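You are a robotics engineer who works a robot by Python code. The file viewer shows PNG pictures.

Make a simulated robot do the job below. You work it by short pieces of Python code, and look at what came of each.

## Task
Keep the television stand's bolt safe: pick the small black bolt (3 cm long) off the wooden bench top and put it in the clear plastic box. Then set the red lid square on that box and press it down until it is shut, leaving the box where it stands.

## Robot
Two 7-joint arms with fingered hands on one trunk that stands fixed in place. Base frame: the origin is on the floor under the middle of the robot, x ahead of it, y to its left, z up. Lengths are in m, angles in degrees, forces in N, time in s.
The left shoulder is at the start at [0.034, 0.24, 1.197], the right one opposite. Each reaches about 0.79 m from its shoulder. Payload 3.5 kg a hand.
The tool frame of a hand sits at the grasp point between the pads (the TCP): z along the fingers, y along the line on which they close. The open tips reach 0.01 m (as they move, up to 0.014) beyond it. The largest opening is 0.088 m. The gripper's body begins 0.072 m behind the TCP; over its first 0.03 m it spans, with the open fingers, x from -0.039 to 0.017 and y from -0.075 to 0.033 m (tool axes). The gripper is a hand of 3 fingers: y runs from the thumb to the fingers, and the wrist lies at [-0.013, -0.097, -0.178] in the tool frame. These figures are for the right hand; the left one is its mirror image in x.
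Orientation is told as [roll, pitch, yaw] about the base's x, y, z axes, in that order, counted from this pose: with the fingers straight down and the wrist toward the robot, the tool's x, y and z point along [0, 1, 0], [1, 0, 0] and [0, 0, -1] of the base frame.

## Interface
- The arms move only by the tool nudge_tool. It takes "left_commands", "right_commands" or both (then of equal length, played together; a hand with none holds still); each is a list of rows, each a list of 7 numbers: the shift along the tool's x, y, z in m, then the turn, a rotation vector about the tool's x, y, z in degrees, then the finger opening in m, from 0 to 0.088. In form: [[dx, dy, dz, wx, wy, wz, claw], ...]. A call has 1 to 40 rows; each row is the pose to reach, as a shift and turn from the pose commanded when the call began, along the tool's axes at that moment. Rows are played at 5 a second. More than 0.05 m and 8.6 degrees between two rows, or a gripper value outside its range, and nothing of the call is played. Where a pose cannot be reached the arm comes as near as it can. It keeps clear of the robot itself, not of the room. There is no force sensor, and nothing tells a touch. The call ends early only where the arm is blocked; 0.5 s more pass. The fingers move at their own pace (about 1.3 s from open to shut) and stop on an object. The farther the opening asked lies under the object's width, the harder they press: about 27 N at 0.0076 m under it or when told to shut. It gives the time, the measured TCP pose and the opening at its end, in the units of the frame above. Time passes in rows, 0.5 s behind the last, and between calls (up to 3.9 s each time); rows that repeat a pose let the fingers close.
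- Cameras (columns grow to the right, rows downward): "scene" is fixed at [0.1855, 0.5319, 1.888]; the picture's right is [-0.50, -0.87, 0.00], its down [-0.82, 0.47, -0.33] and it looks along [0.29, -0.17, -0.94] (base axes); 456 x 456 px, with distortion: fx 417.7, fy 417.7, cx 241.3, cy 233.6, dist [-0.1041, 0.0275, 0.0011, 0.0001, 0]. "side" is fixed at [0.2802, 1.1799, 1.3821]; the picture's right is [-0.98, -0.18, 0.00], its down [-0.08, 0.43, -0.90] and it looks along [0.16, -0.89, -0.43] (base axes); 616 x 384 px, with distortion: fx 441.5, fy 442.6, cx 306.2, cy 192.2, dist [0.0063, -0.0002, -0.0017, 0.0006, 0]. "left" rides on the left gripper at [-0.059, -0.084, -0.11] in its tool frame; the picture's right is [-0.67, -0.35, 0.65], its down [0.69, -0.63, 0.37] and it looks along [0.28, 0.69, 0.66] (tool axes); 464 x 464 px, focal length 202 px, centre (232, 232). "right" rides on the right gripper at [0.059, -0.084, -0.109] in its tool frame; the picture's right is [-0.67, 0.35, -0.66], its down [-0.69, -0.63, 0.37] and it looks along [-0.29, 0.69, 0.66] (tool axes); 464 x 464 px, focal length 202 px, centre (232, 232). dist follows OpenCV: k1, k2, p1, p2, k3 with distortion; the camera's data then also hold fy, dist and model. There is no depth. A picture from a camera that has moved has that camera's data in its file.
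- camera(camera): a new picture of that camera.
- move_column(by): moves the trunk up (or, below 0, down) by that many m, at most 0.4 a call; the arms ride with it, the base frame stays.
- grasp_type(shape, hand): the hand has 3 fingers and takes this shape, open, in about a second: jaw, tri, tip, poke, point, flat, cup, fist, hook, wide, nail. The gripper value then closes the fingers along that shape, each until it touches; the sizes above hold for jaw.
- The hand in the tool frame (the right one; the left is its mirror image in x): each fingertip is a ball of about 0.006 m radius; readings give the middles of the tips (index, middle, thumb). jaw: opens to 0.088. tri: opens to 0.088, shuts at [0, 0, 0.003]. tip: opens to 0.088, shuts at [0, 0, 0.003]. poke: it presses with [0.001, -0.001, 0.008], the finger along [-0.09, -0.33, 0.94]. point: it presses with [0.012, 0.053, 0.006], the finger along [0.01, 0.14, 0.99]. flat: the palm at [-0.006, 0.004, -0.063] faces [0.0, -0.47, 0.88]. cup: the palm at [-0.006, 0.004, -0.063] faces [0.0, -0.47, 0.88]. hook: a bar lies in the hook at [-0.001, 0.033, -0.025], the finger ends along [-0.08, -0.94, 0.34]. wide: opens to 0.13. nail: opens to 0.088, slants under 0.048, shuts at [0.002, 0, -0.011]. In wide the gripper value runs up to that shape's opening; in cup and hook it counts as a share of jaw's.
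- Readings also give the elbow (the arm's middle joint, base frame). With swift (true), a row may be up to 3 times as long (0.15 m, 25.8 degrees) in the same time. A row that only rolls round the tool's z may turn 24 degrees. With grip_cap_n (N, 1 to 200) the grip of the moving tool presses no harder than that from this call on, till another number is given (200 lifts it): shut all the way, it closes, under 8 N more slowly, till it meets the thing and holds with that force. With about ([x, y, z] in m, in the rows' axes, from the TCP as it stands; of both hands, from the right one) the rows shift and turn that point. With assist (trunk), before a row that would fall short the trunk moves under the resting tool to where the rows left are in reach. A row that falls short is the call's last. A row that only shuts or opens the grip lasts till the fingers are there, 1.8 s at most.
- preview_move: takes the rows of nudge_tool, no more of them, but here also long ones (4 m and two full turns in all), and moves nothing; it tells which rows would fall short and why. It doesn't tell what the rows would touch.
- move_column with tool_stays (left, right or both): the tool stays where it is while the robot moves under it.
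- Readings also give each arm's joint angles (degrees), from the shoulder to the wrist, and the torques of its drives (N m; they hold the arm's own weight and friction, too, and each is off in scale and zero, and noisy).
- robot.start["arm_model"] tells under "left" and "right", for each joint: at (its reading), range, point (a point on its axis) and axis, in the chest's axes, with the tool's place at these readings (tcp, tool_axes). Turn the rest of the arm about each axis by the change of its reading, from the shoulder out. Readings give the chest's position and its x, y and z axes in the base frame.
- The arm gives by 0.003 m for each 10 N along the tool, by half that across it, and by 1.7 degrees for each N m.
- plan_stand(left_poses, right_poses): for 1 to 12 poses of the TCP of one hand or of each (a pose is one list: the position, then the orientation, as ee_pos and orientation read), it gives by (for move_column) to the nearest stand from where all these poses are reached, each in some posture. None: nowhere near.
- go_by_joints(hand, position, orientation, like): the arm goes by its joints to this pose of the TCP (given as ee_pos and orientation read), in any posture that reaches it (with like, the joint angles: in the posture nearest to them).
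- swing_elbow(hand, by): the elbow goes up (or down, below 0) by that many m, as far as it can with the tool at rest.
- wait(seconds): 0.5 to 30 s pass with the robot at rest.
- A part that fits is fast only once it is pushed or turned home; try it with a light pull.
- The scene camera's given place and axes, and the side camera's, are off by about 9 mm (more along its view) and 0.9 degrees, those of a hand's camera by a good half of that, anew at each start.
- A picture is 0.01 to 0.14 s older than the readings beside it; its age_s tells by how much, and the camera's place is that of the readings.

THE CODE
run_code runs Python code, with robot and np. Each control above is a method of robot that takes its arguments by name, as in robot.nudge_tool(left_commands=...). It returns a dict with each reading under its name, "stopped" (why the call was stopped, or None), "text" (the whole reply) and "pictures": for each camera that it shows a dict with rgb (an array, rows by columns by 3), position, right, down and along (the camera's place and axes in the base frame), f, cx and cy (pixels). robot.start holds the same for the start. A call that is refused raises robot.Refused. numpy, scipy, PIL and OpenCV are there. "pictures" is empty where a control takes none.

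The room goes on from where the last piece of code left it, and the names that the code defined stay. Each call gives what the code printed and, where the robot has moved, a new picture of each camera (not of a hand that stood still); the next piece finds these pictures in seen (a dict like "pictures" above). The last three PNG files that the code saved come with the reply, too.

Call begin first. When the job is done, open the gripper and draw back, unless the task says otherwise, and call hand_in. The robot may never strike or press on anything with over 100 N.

Request:
begin()

```text
The code runs in /workdir/runs/start0.
time: 0.0
left_ee_pos: [0.3816, 0.4121, 1.1546]
left_orientation: [-0.1, 0.1, -0.1]
left_opening: 0.0876
left_shape: jaw
left_fingertips: [[-0.0051, 0.0488, 0.0013], [0.0092, 0.05, 0.0029], [-0.0006, -0.0495, 0.0011]]
left_joint angles: [-7.3, 91.1, 39.6, 121.5, 116.5, -97.0, 60.3]
left_joint torques: [4.67, 10.82, 3.27, -1.79, -0.15, 0.31, 0.05]
left_elbow: [0.0495, 0.5423, 1.2168]
right_ee_pos: [0.4023, 0.0462, 1.2294]
right_orientation: [-0.1, 0.1, 0.0]
right_opening: 0.0872
right_shape: jaw
right_fingertips: [[0.0048, 0.0487, 0.0024], [-0.0094, 0.0494, 0.0032], [-0.0008, -0.0502, 0.0006]]
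right_joint angles: [130.6, 39.0, -79.8, 104.5, -121.7, 105.1, -118.9]
right_joint torques: [12.98, 4.3, 6.27, -3.1, -0.43, -0.26, 0.04]
right_elbow: [0.2886, -0.2534, 1.4173]
trunk travel left (down, up): [-0.275, 0.18]
chest position: [-0.0005, 0.002, 1.1999]
chest axes: [[0.9961, -0.0004, -0.0886], [0.0002, 1.0, -0.0017], [0.0886, 0.0017, 0.9961]]
at 0 s; pictures: scene, right, left, side
```

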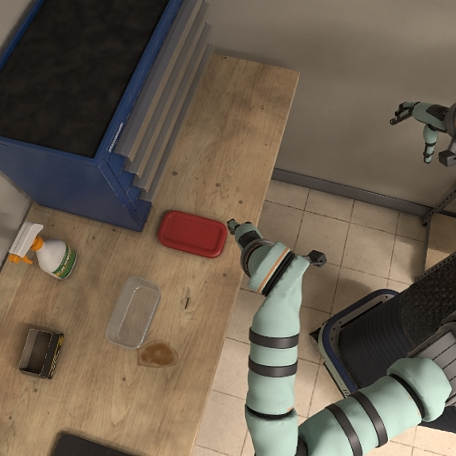

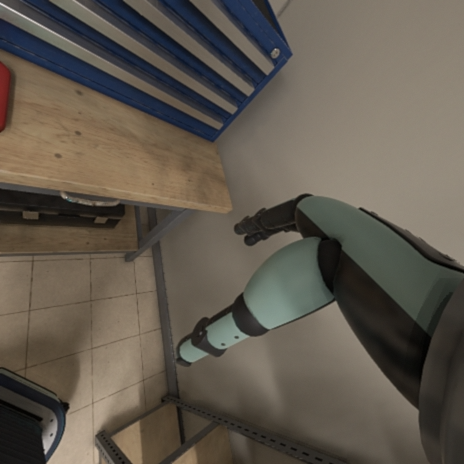

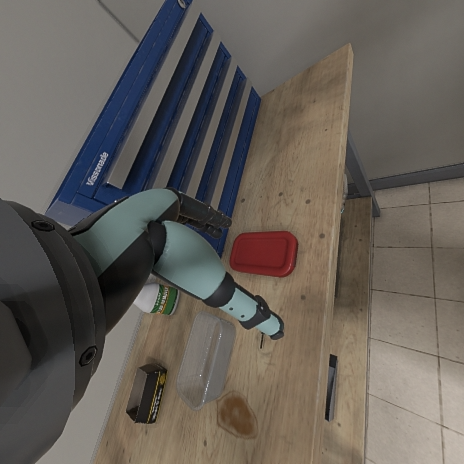

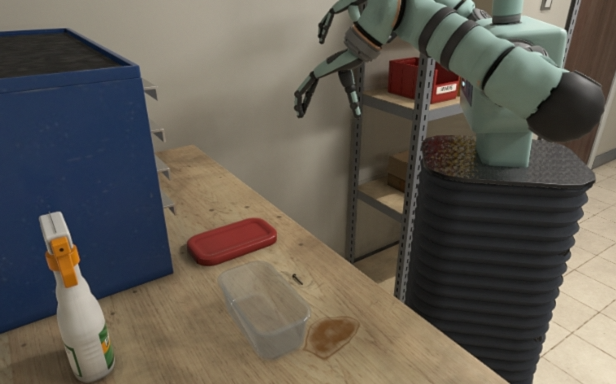

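```python
import cv2
from PIL import Image
S=robot.start
print(S.keys())
for k,v in S['pictures'].items():
    print(k,{a:(b if a!='rgb' else b.shape) for a,b in v.items()})
print(S['arm_model'])
def crop(p,box,s,name):
    im=Image.fromarray(p['rgb']).crop(box)
    im=im.resize((im.width*s,im.height*s),Image.BICUBIC); im.save(name)
P=S['pictures']
crop(P['scene'],(90,190,250,390),5,'a.png')
crop(P['side'],(170,200,380,384),5,'b.png')
crop(P['left'],(160,210,340,450),4,'c.png')
```

```text
dict_keys(['stopped', 'text', 'time', 'left_ee_pos', 'left_orientation', 'left_opening', 'left_shape', 'left_fingertips', 'left_joint angles', 'left_joint torques', 'left_elbow', 'right_ee_pos', 'right_orientation', 'right_opening', 'right_shape', 'right_fingertips', 'right_joint angles', 'right_joint torques', 'right_elbow', 'trunk travel left (down, up)', 'chest position', 'chest axes', 'pictures', 'arm_model'])
scene {'position': array([0.1855, 0.5319, 1.888 ]), 'right': array([-0.5013, -0.8653,  0.    ]), 'down': array([-0.8168,  0.4732, -0.3302]), 'along': array([ 0.2857, -0.1655, -0.9439]), 'f': 417.7, 'cx': 241.3, 'cy': 233.6, 'fy': 417.7, 'dist': array([-1.041e-01,  2.750e-02,  1.100e-03,  1.000e-04,  0.000e+00]), 'model': 'radial', 'age_s': 0.082, 'rgb': (456, 456, 3)}
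right {'position': array([0.3184, 0.1067, 1.3409]), 'right': array([ 0.3495, -0.669 ,  0.656 ]), 'down': array([-0.6294, -0.6863, -0.3645]), 'along': array([ 0.694 , -0.2855, -0.661 ]), 'f': 202.3, 'cx': 232.0, 'cy': 232.0, 'age_s': 0.037, 'rgb': (464, 464, 3)}
left {'position': array([0.297 , 0.3512, 1.2649]), 'right': array([-0.3503, -0.6694, -0.6552]), 'down': array([-0.6295,  0.6862, -0.3645]), 'along': array([ 0.6936,  0.2848, -0.6618]), 'f': 202.3, 'cx': 232.0, 'cy': 232.0, 'age_s': 0.027, 'rgb': (464, 464, 3)}
side {'position': array([0.2802, 1.1799, 1.3821]), 'right': array([-0.9838, -0.1795,  0.    ]), 'down': array([-0.0781,  0.4279, -0.9004]), 'along': array([ 0.1616, -0.8858, -0.435 ]), 'f': 441.5, 'cx': 306.2, 'cy': 192.2, 'fy': 442.6, 'dist': array([ 0.0063, -0.0002, -0.0017,  0.0006,  0.    ]), 'model': 'radial', 'age_s': 0.052, 'rgb': (384, 616, 3)}
{'left': {'at': [-7.27, 91.06, 39.63, 121.48, 116.46, -97.01, 60.27], 'range': [[-66.0, 170.0], [-23.0, 147.0], [-147.0, 147.0], [2.0, 144.0], [-164.0, 164.0], [-164.0, 164.0], [-172.0, 172.0]], 'point': [[0.0376, 0.171, 0.0013], [0.0351, 0.2383, 0.0016], [0.0319, 0.3286, 0.0036], [0.0487, 0.5397, 0.0239], [0.1278, 0.5182, 0.0738], [0.2707, 0.4197, 0.1613], [0.3076, 0.4198, 0.1206]], 'axis': [[0.0007, -0.9548, -0.2971], [0.9922, 0.0377, -0.1189], [0.0353, -0.9991, -0.0223], [0.5406, 0.0379, -0.8404], [-0.7353, 0.5067, -0.4502], [-0.8932, -0.4289, -0.1349], [-0.671, -0.0019, 0.7415]], 'slides': [False, False, False, False, False, False, False], 'tcp': [0.3831, 0.4075, -0.0071], 'tool_axes': [[0.0001, 1.0, 0.0027], [0.996, -0.0003, 0.0897], [0.0897, 0.0027, -0.996]]}, 'right': {'at': [130.55, 39.02, -79.81, 104.48, -121.66, 105.11, -118.93], 'range': [[-66.0, 170.0], [-23.0, 147.0], [-147.0, 147.0], [2.0, 144.0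], [-164.0, 164.0], [-164.0, 164.0], [-172.0, 172.0]], 'point': [[0.0376, -0.1751, 0.0007], [0.0527, -0.2328, 0.0321], [0.1163, -0.2489, 0.0942], [0.2694, -0.258, 0.2416], [0.2886, -0.1648, 0.2535], [0.285, 0.0288, 0.2366], [0.3219, 0.029, 0.1958]], 'axis': [[-0.0004, -0.9558, 0.2939], [0.6516, -0.2232, -0.725], [0.704, -0.1781, 0.6875], [-0.6913, 0.0502, 0.7209], [-0.0184, 0.9961, -0.087], [-0.2275, 0.4213, -0.8779], [0.6702, 0.0025, -0.7422]], 'slides': [False, False, False, False, False, False, False], 'tcp': [0.3973, 0.0421, 0.0681], 'tool_axes': [[-0.0005, 1.0, 0.0028], [0.9961, 0.0003, 0.0886], [0.0886, 0.0029, -0.9961]]}}
at 0 s; pictures: a.png, b.png, c.png
```

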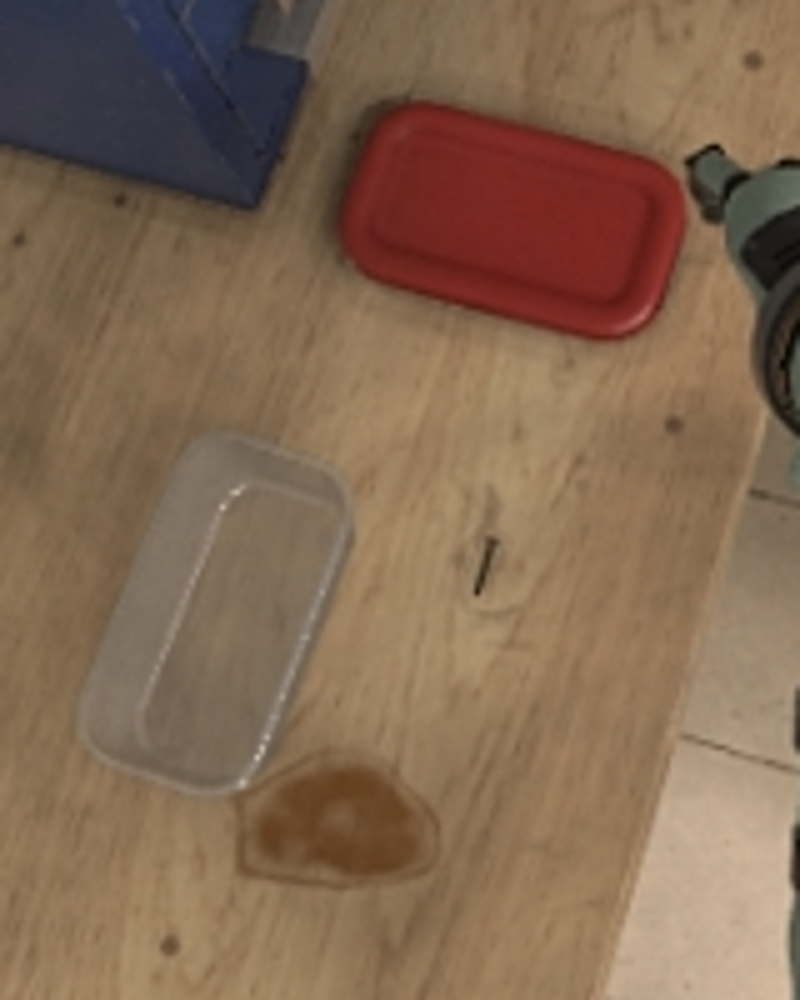

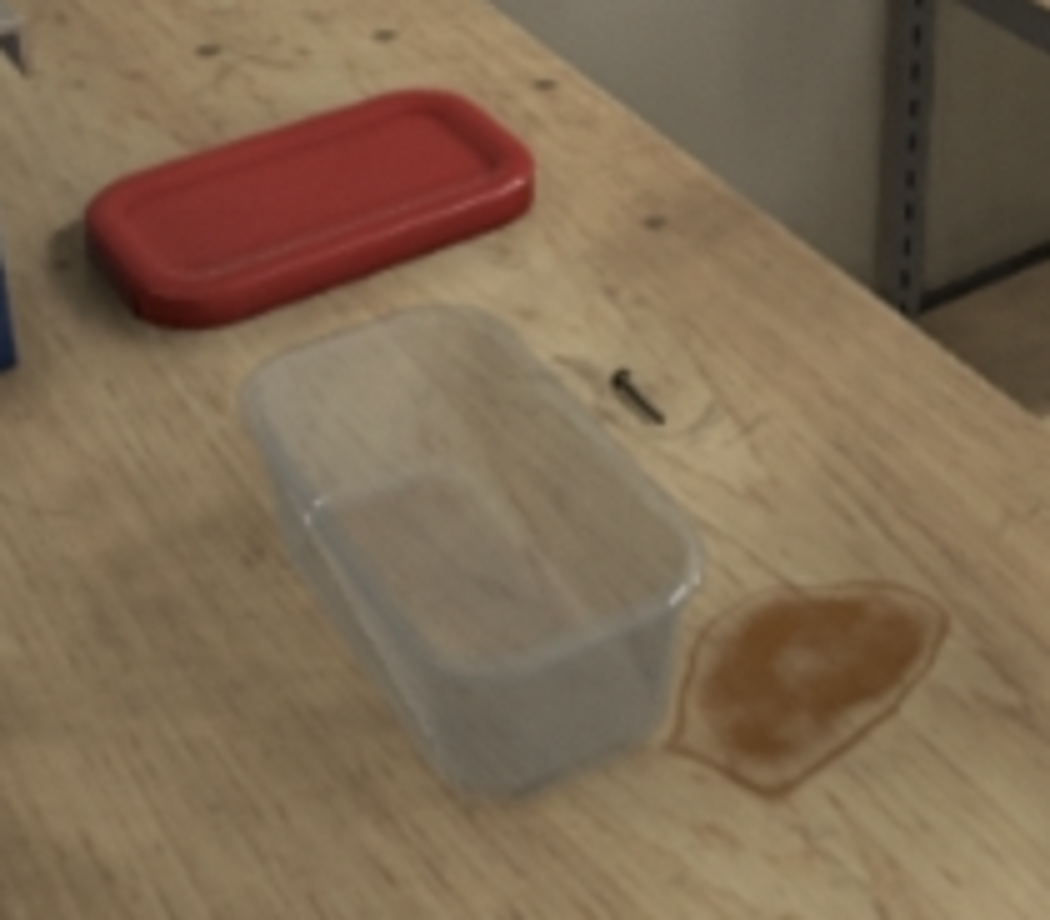

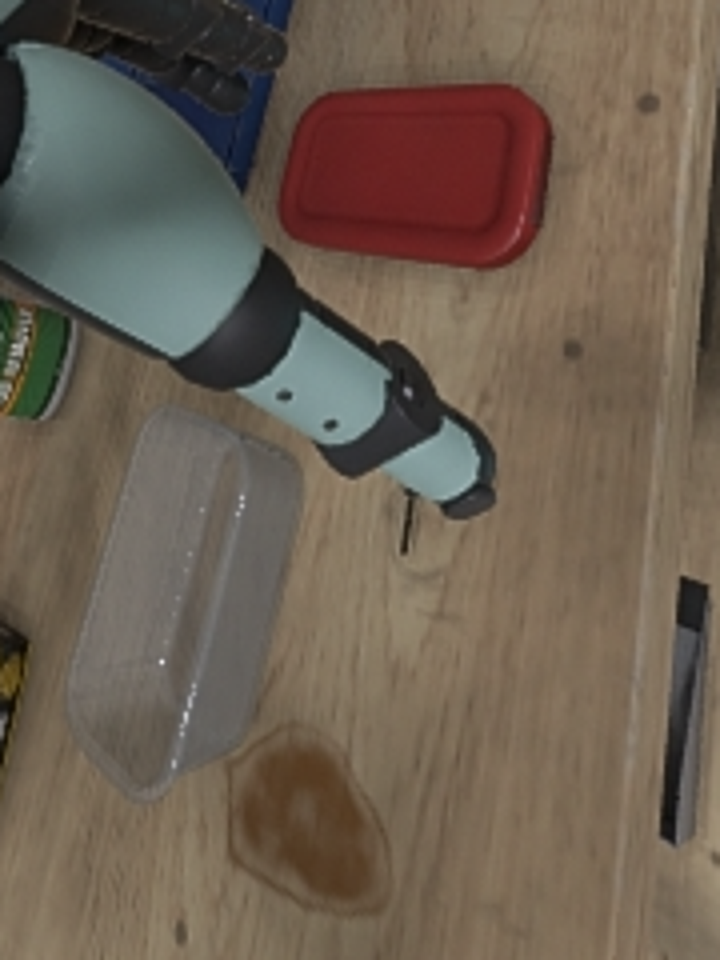

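```python
from scipy.spatial.transform import Rotation as Rot
from scipy.optimize import least_squares
np.set_printoptions(precision=4,suppress=True,linewidth=150)
def ray(p,u,v):
    fy=p.get('fy',p['f'])
    if p.get('dist') is not None:
        K=np.array([[p['f'],0,p['cx']],[0,fy,p['cy']],[0,0,1]])
        x,y=cv2.undistortPoints(np.array([[[u,v]]],float),K,np.array(p['dist'],float))[0,0]
    else: x,y=(u-p['cx'])/p['f'],(v-p['cy'])/fy
    d=np.array(p['along'])+x*np.array(p['right'])+y*np.array(p['down'])
    return np.array(p['position']),d/np.linalg.norm(d)
def proj(p,X):
    X=np.atleast_2d(X)-np.array(p['position'])
    c=np.stack([X@p['right'],X@p['down'],X@p['along']],1)
    fy=p.get('fy',p['f'])
    K=np.array([[p['f'],0,p['cx']],[0,fy,p['cy']],[0,0,1]],float)
    d=np.array(p['dist'],float) if p.get('dist') is not None else np.zeros(5)
    return cv2.projectPoints(c.astype(float),np.zeros(3),np.zeros(3),K,d)[0][:,0]
def tri(obs):
    A=np.zeros((3,3));b=np.zeros(3);R=[]
    for p,u,v in obs:
        o,d=ray(p,u,v);M=np.eye(3)-np.outer(d,d);A+=M;b+=M@o;R.append((o,M))
    X=np.linalg.solve(A,b)
    return X,np.array([np.linalg.norm(M@(X-o)) for o,M in R])
def onz(p,u,v,z):
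    o,d=ray(p,u,v);return o+d*(z-o[2])/d[2]
sc=lambda u,v:(P['scene'],90+u/5-.5,190+v/5-.5)
sd=lambda u,v:(P['side'],170+u/5-.5,200+v/5-.5)
lf=lambda u,v:(P['left'],160+u/4-.5,210+v/4-.5)
print('knot1',tri([sc(674,425),sd(655,221),lf(573,349)]))
print('knot2',tri([sc(753,61),sd(385,36),lf(648,103)]))
print('knot3',tri([sc(170,945),lf(181,932)]))
print('tip',tri([sc(477,596),sd(662,421),lf(404,554)]))
print('head',tri([sc(493,540),sd(620,378),lf(411,492)]))
print('stain',tri([sc(243,873),sd(773,796),lf(232,855)]))
```

```text
knot1 (array([0.4219, 0.4473, 0.9078]), array([0.0091, 0.0035, 0.0058]))
knot2 (array([0.5437, 0.3371, 0.908 ]), array([0.0213, 0.0295, 0.0457]))
knot3 (array([0.3233, 0.7658, 0.9009]), array([0.0065, 0.0065]))
tip (array([0.3965, 0.5687, 0.9049]), array([0.0088, 0.0028, 0.0061]))
head (array([0.4154, 0.5499, 0.9074]), array([0.0085, 0.0027, 0.006 ]))
stain (array([0.337 , 0.7231, 0.8994]), array([0.0078, 0.0008, 0.007 ]))
at 0 s; pictures: none, as the robot has not moved
```

```python
z0=0.905
for nm,pts,z in [('lid top sc',[(410,102),(665,165),(625,338),(342,245)],0.92),('box rim sc',[(215,432),(350,480),(230,795),(78,735)],0.96),('chest',[(255,208),(305,65)],z0),('edge',[(610,995),(765,420)],z0)]:
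    print(nm,[onz(*sc(*q),z) for q in pts])
for nm,pts,z in [('lid top sd',[(90,205),(420,92),(535,165),(165,290)],0.92),('box rim sd',[(240,385),(450,305),(705,560),(460,675)],0.96),('chest',[(15,365)],z0)]:
    print(nm,[onz(*sd(*q),z) for q in pts])
for nm,pts,z in [('lid top lf',[(320,95),(535,90),(510,262),(282,228)],0.92),('box rim lf',[(155,408),(245,440),(155,800),(68,710)],0.96),('edge',[(615,950),(690,50)],z0)]:
    print(nm,[onz(*lf(*q),z) for q in pts])
print(robot.plan_stand(left_poses=[[0.406,0.56,0.91,0,0,45],[0.406,0.56,1.0,0,0,45],[0.48,0.66,1.0,0,0,45],[0.55,0.45,0.92,0,0,-45]])['text'])
```

```text
lid top sc [array([0.6211, 0.4823, 0.92  ]), array([0.5271, 0.3879, 0.92  ]), array([0.459 , 0.4481, 0.92  ]), array([0.5702, 0.5457, 0.92  ])]
box rim sc [array([0.5026, 0.6363, 0.96  ]), array([0.4515, 0.5921, 0.96  ]), array([0.3528, 0.7009, 0.96  ]), array([0.4092, 0.7488, 0.96  ])]
chest [array([0.6159, 0.5754, 0.905 ]), array([0.6737, 0.5193, 0.905 ])]
edge [array([0.1993, 0.6009, 0.905 ]), array([0.3933, 0.4082, 0.905 ])]
lid top sd [array([0.642 , 0.4948, 0.92  ]), array([0.5405, 0.3838, 0.92  ]), array([0.4774, 0.4338, 0.92  ]), array([0.5904, 0.545 , 0.92  ])]
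box rim sd [array([0.5199, 0.6455, 0.96  ]), array([0.4667, 0.5911, 0.96  ]), array([0.3618, 0.6992, 0.96  ]), array([0.4177, 0.7548, 0.96  ])]
chest [array([0.6353, 0.5792, 0.905 ])]
lid top lf [array([0.6361, 0.4836, 0.92  ]), array([0.5326, 0.3841, 0.92  ]), array([0.4717, 0.4447, 0.92  ]), array([0.5805, 0.5475, 0.92  ])]
box rim lf [array([0.5182, 0.6431, 0.96  ]), array([0.4686, 0.5922, 0.96  ]), array([0.3668, 0.7002, 0.96  ]), array([0.4201, 0.7494, 0.96  ])]
edge [array([0.2652, 0.5556, 0.905 ]), array([0.5021, 0.3214, 0.905 ])]
by: -0.2
at 0 s; pictures: scene, side
```

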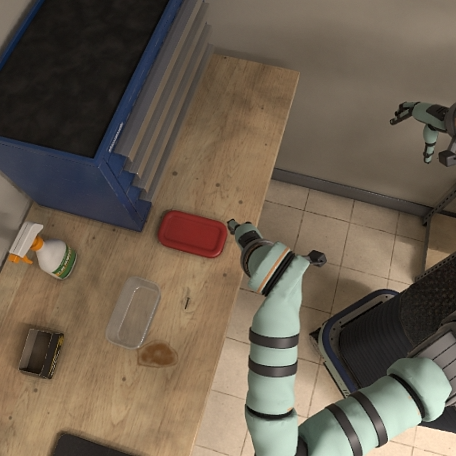

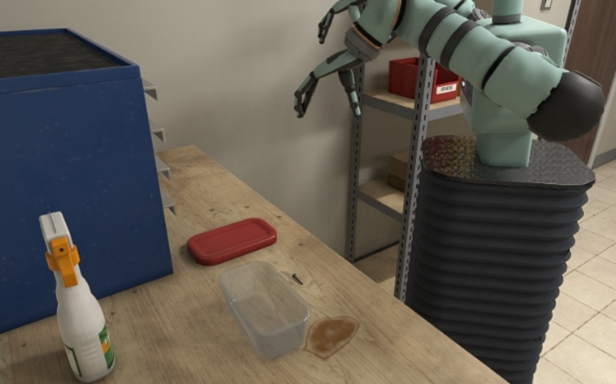

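```python
R0=np.array([[0,1,0],[1,0,0],[0,0,-1]],float).T
def Rof(o): return Rot.from_euler('xyz',o,degrees=True).as_matrix()@R0
def oof(R): return Rot.from_matrix(R@R0.T).as_euler('xyz',degrees=True)
last=dict(S)
cmd={'p':np.array(S['left_ee_pos']),'R':Rof(S['left_orientation']),'g':0.088}
def upd(r,show=True):
    global last
    last=r
    if show: print('t',r['time'],'stop',r['stopped'],'pos',r['left_ee_pos'],'ori',r['left_orientation'],'open',r['left_opening'],'\n  q',r['left_joint angles'],'elbow',r['left_elbow'],'\n  tau',r['left_joint torques'])
    return r
def resync():
    cmd['p']=np.array(last['left_ee_pos']);cmd['R']=Rof(last['left_orientation'])
def mkrows(wps,step=0.03,astep=6):
    rows=[];p0,Rr=cmd['p'],cmd['R'];pc,Rc,gc=p0,Rr,cmd['g']
    for w in wps:
        p=np.array(w[0],float) if w[0] is not None else pc
        R=Rc if w[1] is None else (Rof(w[1]) if np.ndim(w[1])==1 else w[1])
        g=gc if w[2] is None else w[2]
        rv=Rot.from_matrix(Rc.T@R).as_rotvec()
        n=max(1,int(np.ceil(max(np.linalg.norm(p-pc)/step,np.degrees(np.linalg.norm(rv))/astep)-1e-6)))
        for i in range(1,n+1):
            pi=pc+(p-pc)*i/n;Ri=Rc@Rot.from_rotvec(rv*i/n).as_matrix()
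            rows.append([float(a) for a in list(Rr.T@(pi-p0))+list(np.degrees(Rot.from_matrix(Rr.T@Ri).as_rotvec()))+[g]])
        pc,Rc,gc=p,R,g
    return rows,pc,Rc,gc
def go(wps,step=0.03,astep=6,show=True,**kw):
    rows,p,R,g=mkrows(wps,step,astep)
    r=robot.nudge_tool(left_commands=rows,**kw);upd(r,show)
    cmd.update(p=p,R=R,g=g)
    if r['stopped']: print(r['text'])
    return r
def prev(wps,step=0.05,astep=8.5):
    rows,*_=mkrows(wps,step,astep);print(robot.preview_move(left_commands=rows)['text'])
for poses in ([[0.406,0.56,0.91,0,0,45]],[[0.44,0.67,0.92,0,0,-45]],[[0.44,0.67,0.92,0,0,45]],[[0.44,0.67,1.05,0,0,45]],[[0.553,0.465,0.91,0,0,-45]],[[0.553,0.465,1.03,0,0,-45]],[[0.40,0.72,0.96,0,0,45]],[[0.49,0.63,0.96,0,0,45]],
   [[0.406,0.56,0.91,0,0,45],[0.44,0.67,0.92,0,0,45],[0.44,0.67,1.05,0,0,45],[0.553,0.465,0.90,0,0,-45],[0.553,0.465,1.03,0,0,-45],[0.40,0.72,0.96,0,0,45],[0.49,0.63,0.96,0,0,45]]):
    print(poses,robot.plan_stand(left_poses=poses)['text'])
prev([([0.406,0.56,1.05],[0,0,45],None),([0.406,0.56,0.91],None,None)])
```

```text
[[0.406, 0.56, 0.91, 0, 0, 45]] by: 0.0
[[0.44, 0.67, 0.92, 0, 0, -45]] by: None
[[0.44, 0.67, 0.92, 0, 0, 45]] by: -0.1
[[0.44, 0.67, 1.05, 0, 0, 45]] by: 0.0
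[[0.553, 0.465, 0.91, 0, 0, -45]] by: -0.2
[[0.553, 0.465, 1.03, 0, 0, -45]] by: -0.1
[[0.4, 0.72, 0.96, 0, 0, 45]] by: -0.1
[[0.49, 0.63, 0.96, 0, 0, 45]] by: -0.1
[[0.406, 0.56, 0.91, 0, 0, 45], [0.44, 0.67, 0.92, 0, 0, 45], [0.44, 0.67, 1.05, 0, 0, 45], [0.553, 0.465, 0.9, 0, 0, -45], [0.553, 0.465, 1.03, 0, 0, -45], [0.4, 0.72, 0.96, 0, 0, 45], [0.49, 0.63, 0.96, 0, 0, 45]] by: -0.1
every row is in reach
left fingertips at the last pose, as now bent (base frame): [[0.443, 0.59, 0.911], [0.434, 0.6, 0.91], [0.37, 0.523, 0.911]]
at 0 s; pictures: scene, side
```

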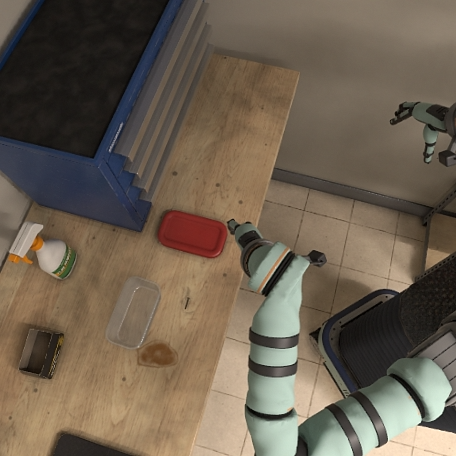

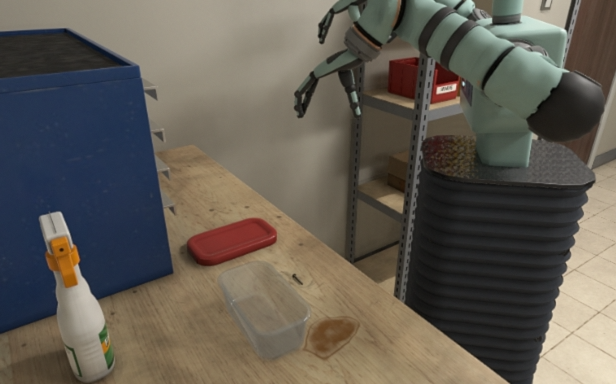

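```python
r=upd(robot.move_column(by=-0.12));print(r['text']);resync()
```

```text
t 2.0 stop None pos [0.3809, 0.4111, 1.0364] ori [-0.2, 0.0, 0.1] open 0.0876 
  q [-19.6, 86.3, 65.8, 127.0, 123.1, -102.8, 62.6] elbow [0.058, 0.5414, 1.0774] 
  tau [2.6, 8.81, 3.11, -2.16, -0.19, 0.34, -0.05]
time: 2.0
left_ee_pos: [0.3809, 0.4111, 1.0364]
left_orientation: [-0.2, 0.0, 0.1]
left_opening: 0.0876
left_shape: jaw
left_fingertips: [[-0.0051, 0.0488, 0.0013], [0.0092, 0.05, 0.0029], [-0.0006, -0.0495, 0.0011]]
left_joint angles: [-19.6, 86.3, 65.8, 127.0, 123.1, -102.8, 62.6]
left_joint torques: [2.6, 8.81, 3.11, -2.16, -0.19, 0.34, -0.05]
left_elbow: [0.058, 0.5414, 1.0774]
right_ee_pos: [0.4018, 0.0461, 1.1123]
right_orientation: [-0.2, 0.2, 0.0]
right_opening: 0.0873
right_shape: jaw
right_fingertips: [[0.0048, 0.0487, 0.0024], [-0.0094, 0.0494, 0.0032], [-0.0008, -0.0502, 0.0006]]
right_joint angles: [149.8, 42.4, -86.1, 110.0, -110.9, 100.6, -112.3]
right_joint torques: [10.39, 3.47, 5.0, -4.06, -0.51, -0.3, 0.04]
right_elbow: [0.2978, -0.2533, 1.319]
trunk travel left (down, up): [-0.155, 0.3]
chest position: [0.0433, 0.0023, 1.0722]
chest axes: [[0.9715, -0.0004, -0.2369], [0.0, 1.0, -0.0016], [0.2369, 0.0015, 0.9715]]
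at 2 s; pictures: scene, right, left, side
```

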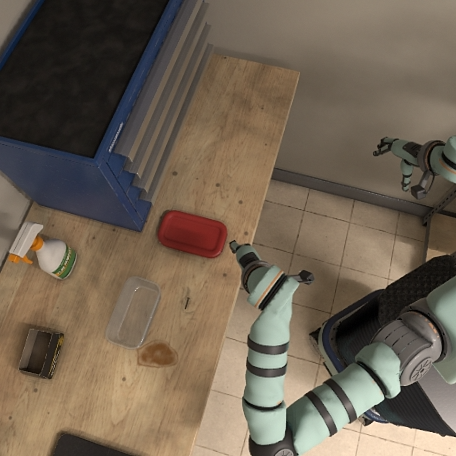

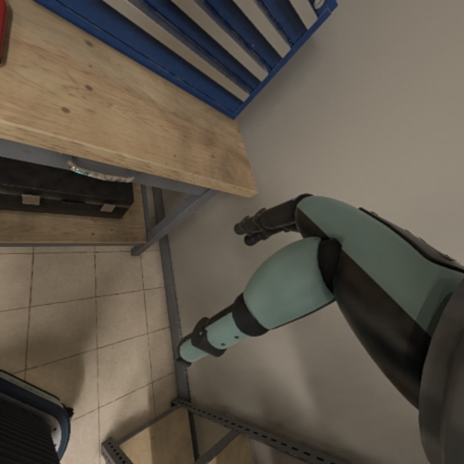

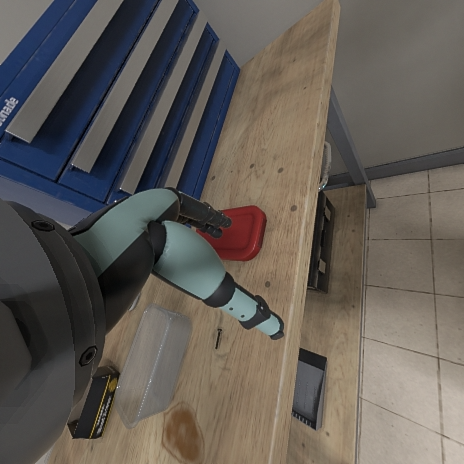

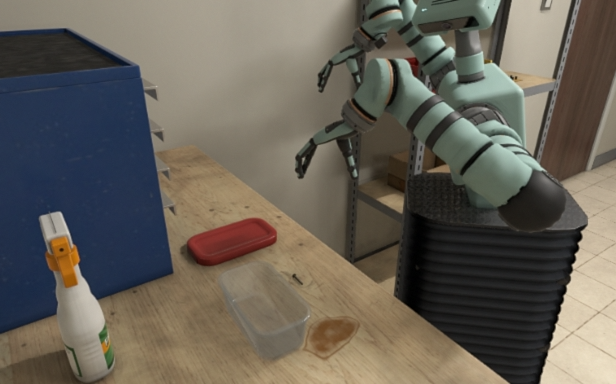

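```python
views=[]
def keep(pic,r,name):
    views.append(dict(pic=pic,p=np.array(r['left_ee_pos']),R=Rof(r['left_orientation']),name=name,tips=np.array(r['left_fingertips'])))
    return len(views)-1
keep(P['left'],S,'start');keep(seen['left'],last,'down')
def snap(name,s=2):
    r=robot.camera(camera='left');pic=r['pictures']['left']
    i=keep(pic,r if 'left_ee_pos' in r else last,name)
    crop(pic,(0,0,464,464),s,f'v{i}.png');return i
upd(robot.grasp_type(shape='nail',hand='left'))
go([([0.39,0.50,1.04],[0,0,25],0.02)])
snap('a')
go([([0.406,0.56,1.0],[0,0,45],0.02)])
snap('b')
print(last['left_fingertips'])
```

```text
t 2.9 stop None pos [0.3816, 0.412, 1.0335] ori [-0.2, 0.3, 0.1] open 0.0861 
  q [-19.6, 86.4, 65.6, 126.9, 123.0, -102.6, 62.5] elbow [0.058, 0.5414, 1.0774] 
  tau [2.55, 9.63, 2.59, -2.07, -0.11, 0.3, 0.03]
t 4.6 stop None pos [0.3909, 0.4999, 1.0384] ori [0.3, 0.0, 25.0] open 0.0231 
  q [-25.3, 86.7, 68.0, 118.0, 114.0, -109.0, 76.8] elbow [0.0523, 0.5402, 1.0862] 
  tau [2.71, 9.45, 3.17, -1.4, -0.32, 0.21, -0.04]
t 5.9 stop None pos [0.406, 0.5608, 0.9982] ori [0.4, 0.1, 44.9] open 0.02 
  q [-28.1, 88.9, 59.2, 110.8, 101.3, -104.6, 88.6] elbow [0.0561, 0.5409, 1.094] 
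  tau [2.82, 9.04, 3.43, -0.96, -0.24, 0.22, 0.07]
[[-0.0016, 0.016, -0.0106], [0.0068, -0.0026, -0.0406], [-0.0017, -0.0163, -0.0108]]
at 6 s; pictures: scene, left, side, v2.png, v3.png
```

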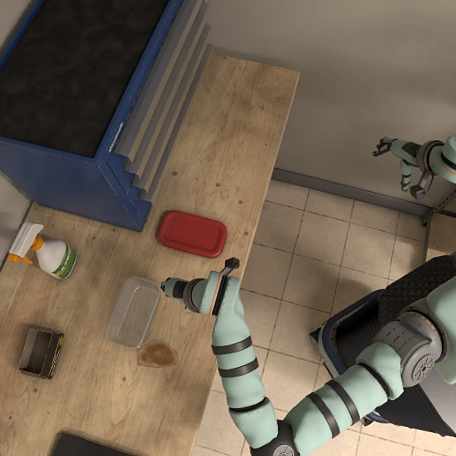

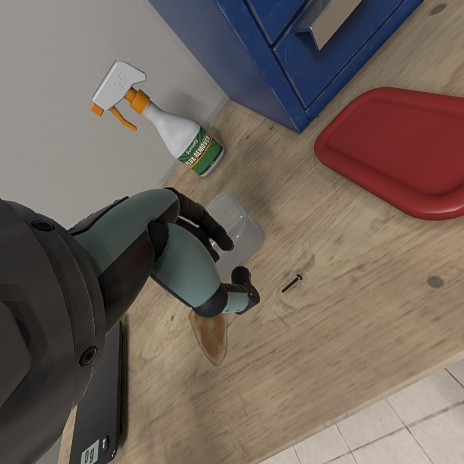

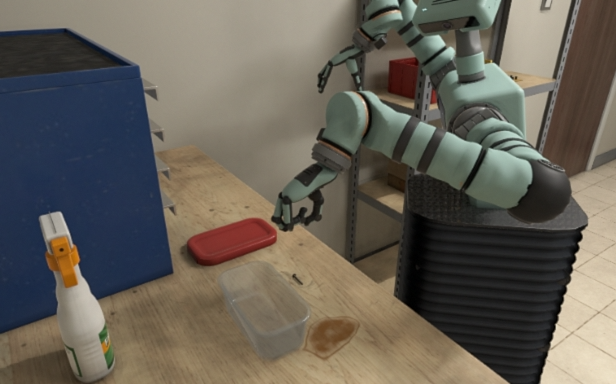

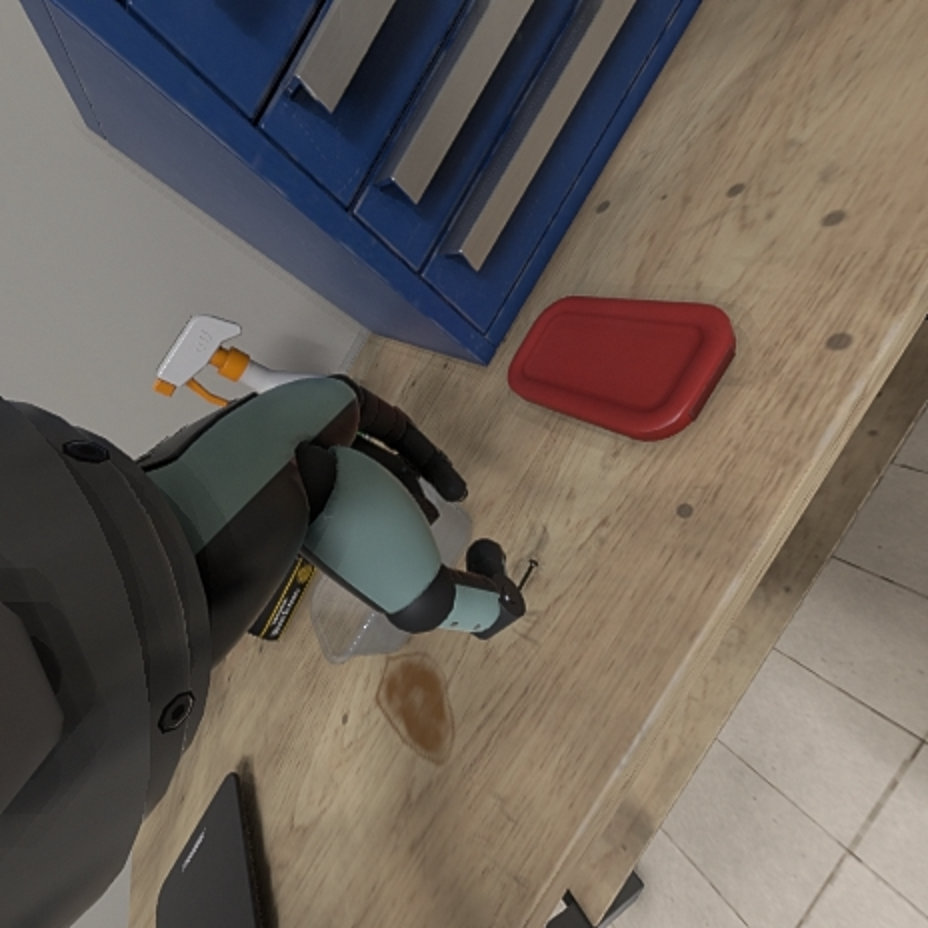

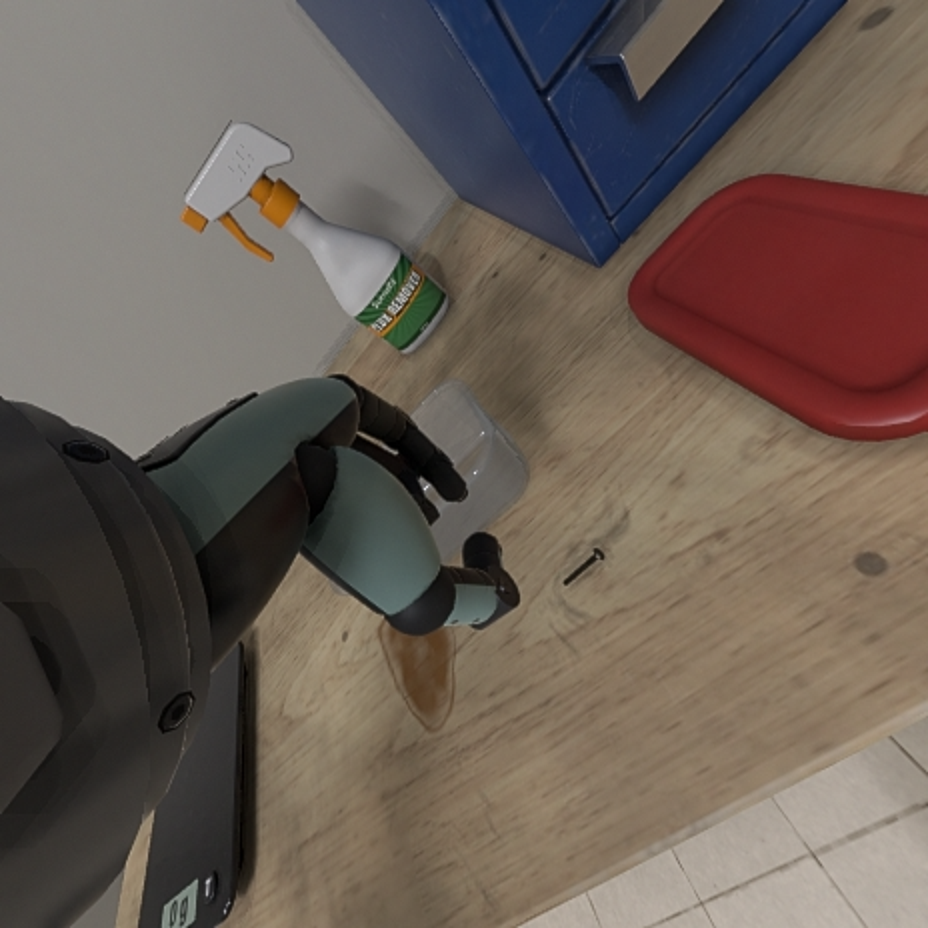

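```python
print('bottle',onz(P['scene'],62,262,0.905),onz(P['scene'],25,240,1.1), tri([(P['scene'],36,243),(P['side'],62,260)]))
go([([0.36,0.66,1.03],[0,0,45],None)]);snap('c')
go([([0.35,0.75,1.04],[0,0,45],None)]);snap('d')
go([([0.42,0.75,1.04],[0,0,70],None)]);snap('e')
```

```text
bottle [0.6417 0.782  0.905 ] [0.6339 0.7831 1.1   ] (array([0.6495, 0.782 , 1.0625]), array([0.0122, 0.0122]))
t 7.9 stop None pos [0.3595, 0.6594, 1.0317] ori [0.4, -0.1, 44.8] open 0.02 
  q [-25.3, 82.5, 67.7, 95.7, 102.8, -109.1, 67.5] elbow [0.037, 0.5426, 1.0689] 
  tau [1.47, 11.03, 3.63, 0.25, -0.15, 0.24, 0.03]
t 9.3 stop None pos [0.3492, 0.7479, 1.0425] ori [0.4, 0.0, 44.8] open 0.02 
  q [-18.2, 87.4, 63.9, 71.0, 99.8, -102.6, 45.6] elbow [0.064, 0.5416, 1.0786] 
  tau [1.69, 14.0, 2.98, 1.6, -0.08, 0.42, 0.08]
t 11.5 stop None pos [0.4211, 0.7487, 1.0419] ori [0.1, -0.2, 69.8] open 0.02 
  q [-21.2, 108.5, 38.5, 59.9, 103.5, -89.6, 73.8] elbow [0.1269, 0.5238, 1.159] 
  tau [4.77, 12.31, 3.03, -2.09, -0.12, 0.27, -0.02]
at 11 s; pictures: scene, left, side, v4.png, v5.png, v6.png
```

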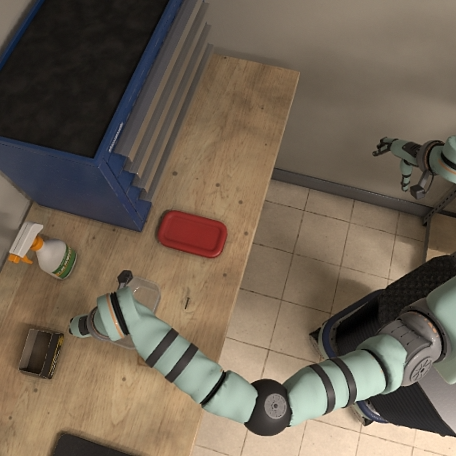

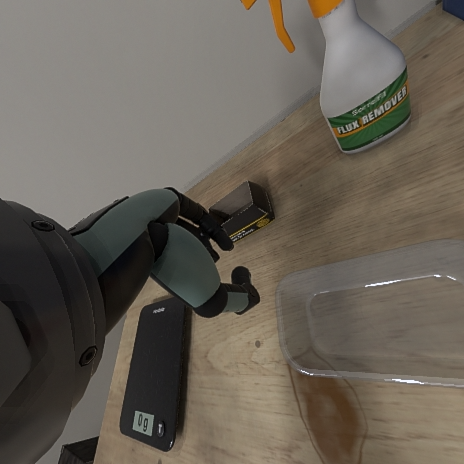

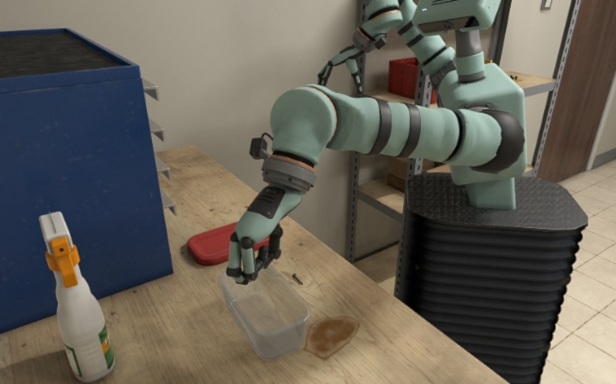

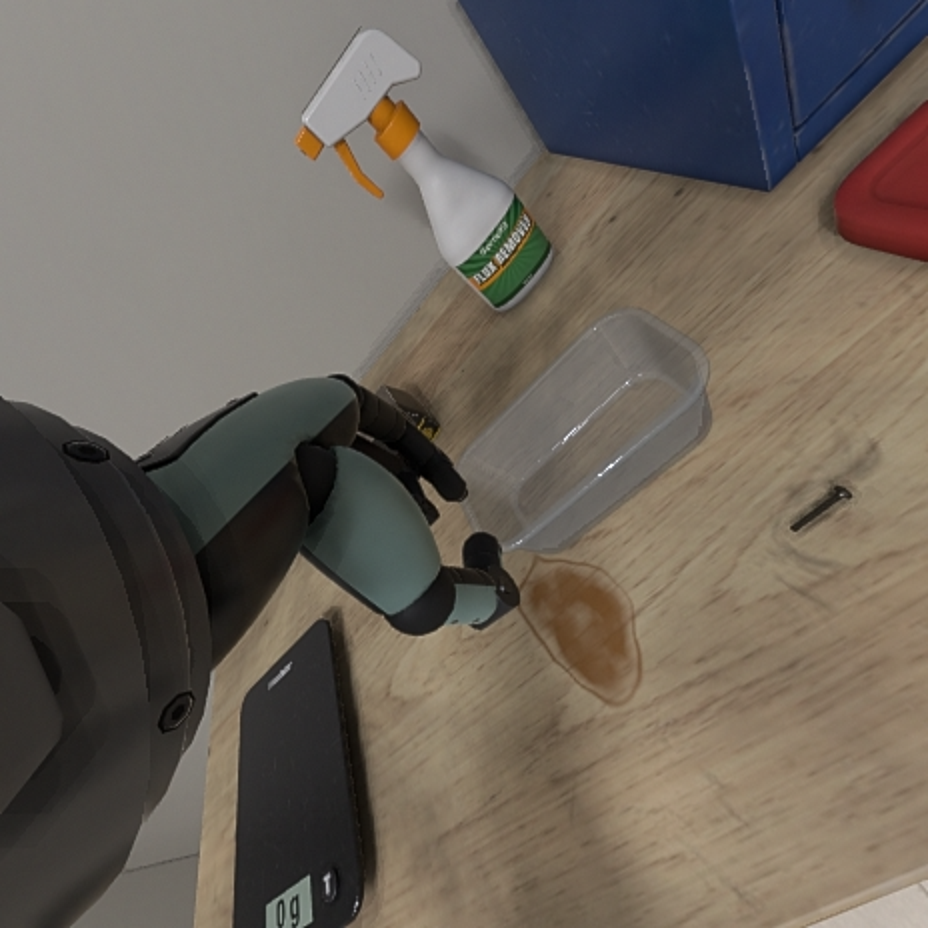

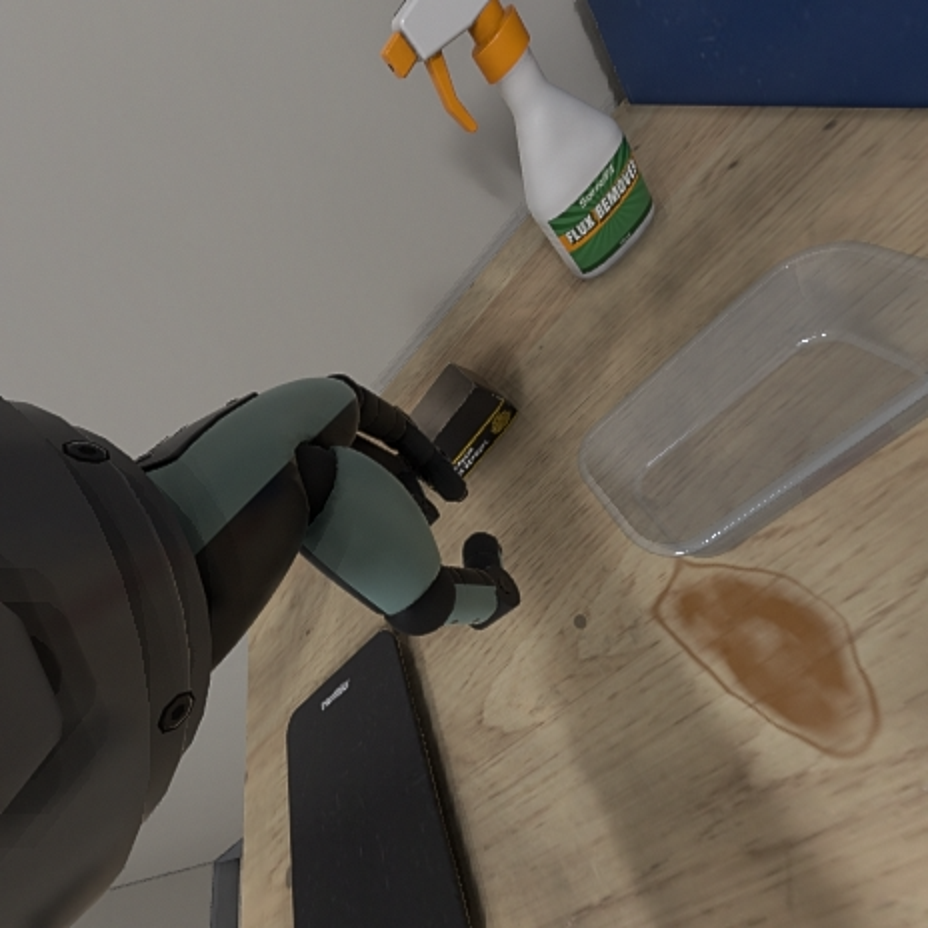

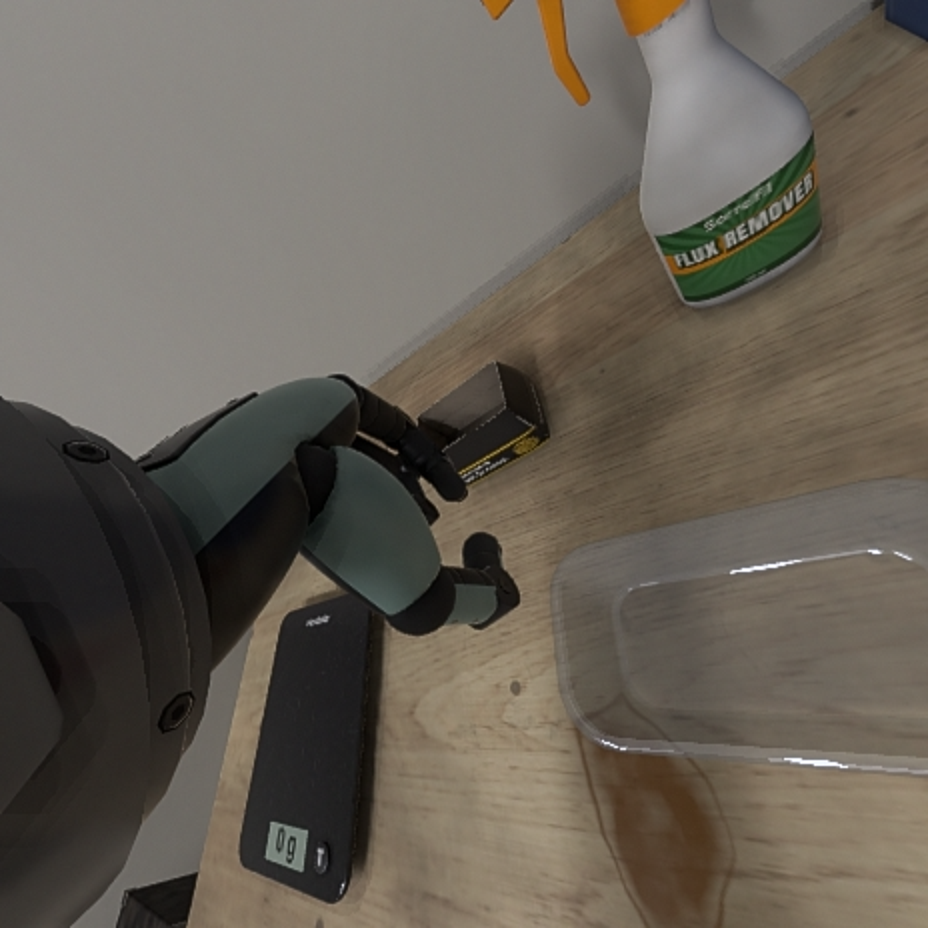

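```python
go([([0.43,0.69,1.07],[0,0,55],None)]);snap('f')
go([([0.45,0.56,1.05],[0,0,10],None)]);snap('g')
go([([0.50,0.49,1.04],[0,0,-30],None)]);snap('h')
go([([0.50,0.52,1.04],[0,0,35],None)]);snap('i')
```

```text
t 12.6 stop None pos [0.4317, 0.6876, 1.072] ori [0.3, -0.1, 55.0] open 0.02 
  q [-15.0, 102.1, 48.7, 73.4, 103.2, -101.6, 71.2] elbow [0.1098, 0.5325, 1.1421] 
  tau [4.48, 13.38, 3.37, -1.22, -0.15, 0.21, 0.03]
t 15.2 stop None pos [0.4496, 0.5614, 1.0511] ori [0.0, 0.2, 9.8] open 0.02 
  q [-7.2, 92.5, 47.3, 92.8, 116.1, -97.1, 41.4] elbow [0.094, 0.5409, 1.1011] 
  tau [4.84, 13.56, 3.79, -0.44, -0.07, 0.34, 0.04]
t 17.6 stop None pos [0.5004, 0.489, 1.041] ori [0.2, 0.3, -29.9] open 0.02 
  q [2.4, 117.0, 9.5, 81.4, 157.8, -71.8, -18.1] elbow [0.1357, 0.5042, 1.2024] 
  tau [6.48, 12.2, 3.25, -2.98, 0.24, 0.36, 0.04]
t 20.9 stop None pos [0.4995, 0.5184, 1.0414] ori [0.2, 0.0, 34.8] open 0.02 
  q [-0.8, 110.6, 24.1, 97.2, 107.2, -86.2, 77.6] elbow [0.129, 0.5169, 1.1797] 
  tau [5.92, 11.89, 3.68, -2.67, -0.3, 0.18, -0.03]
at 21 s; pictures: scene, left, side, v8.png, v9.png, v10.png
```

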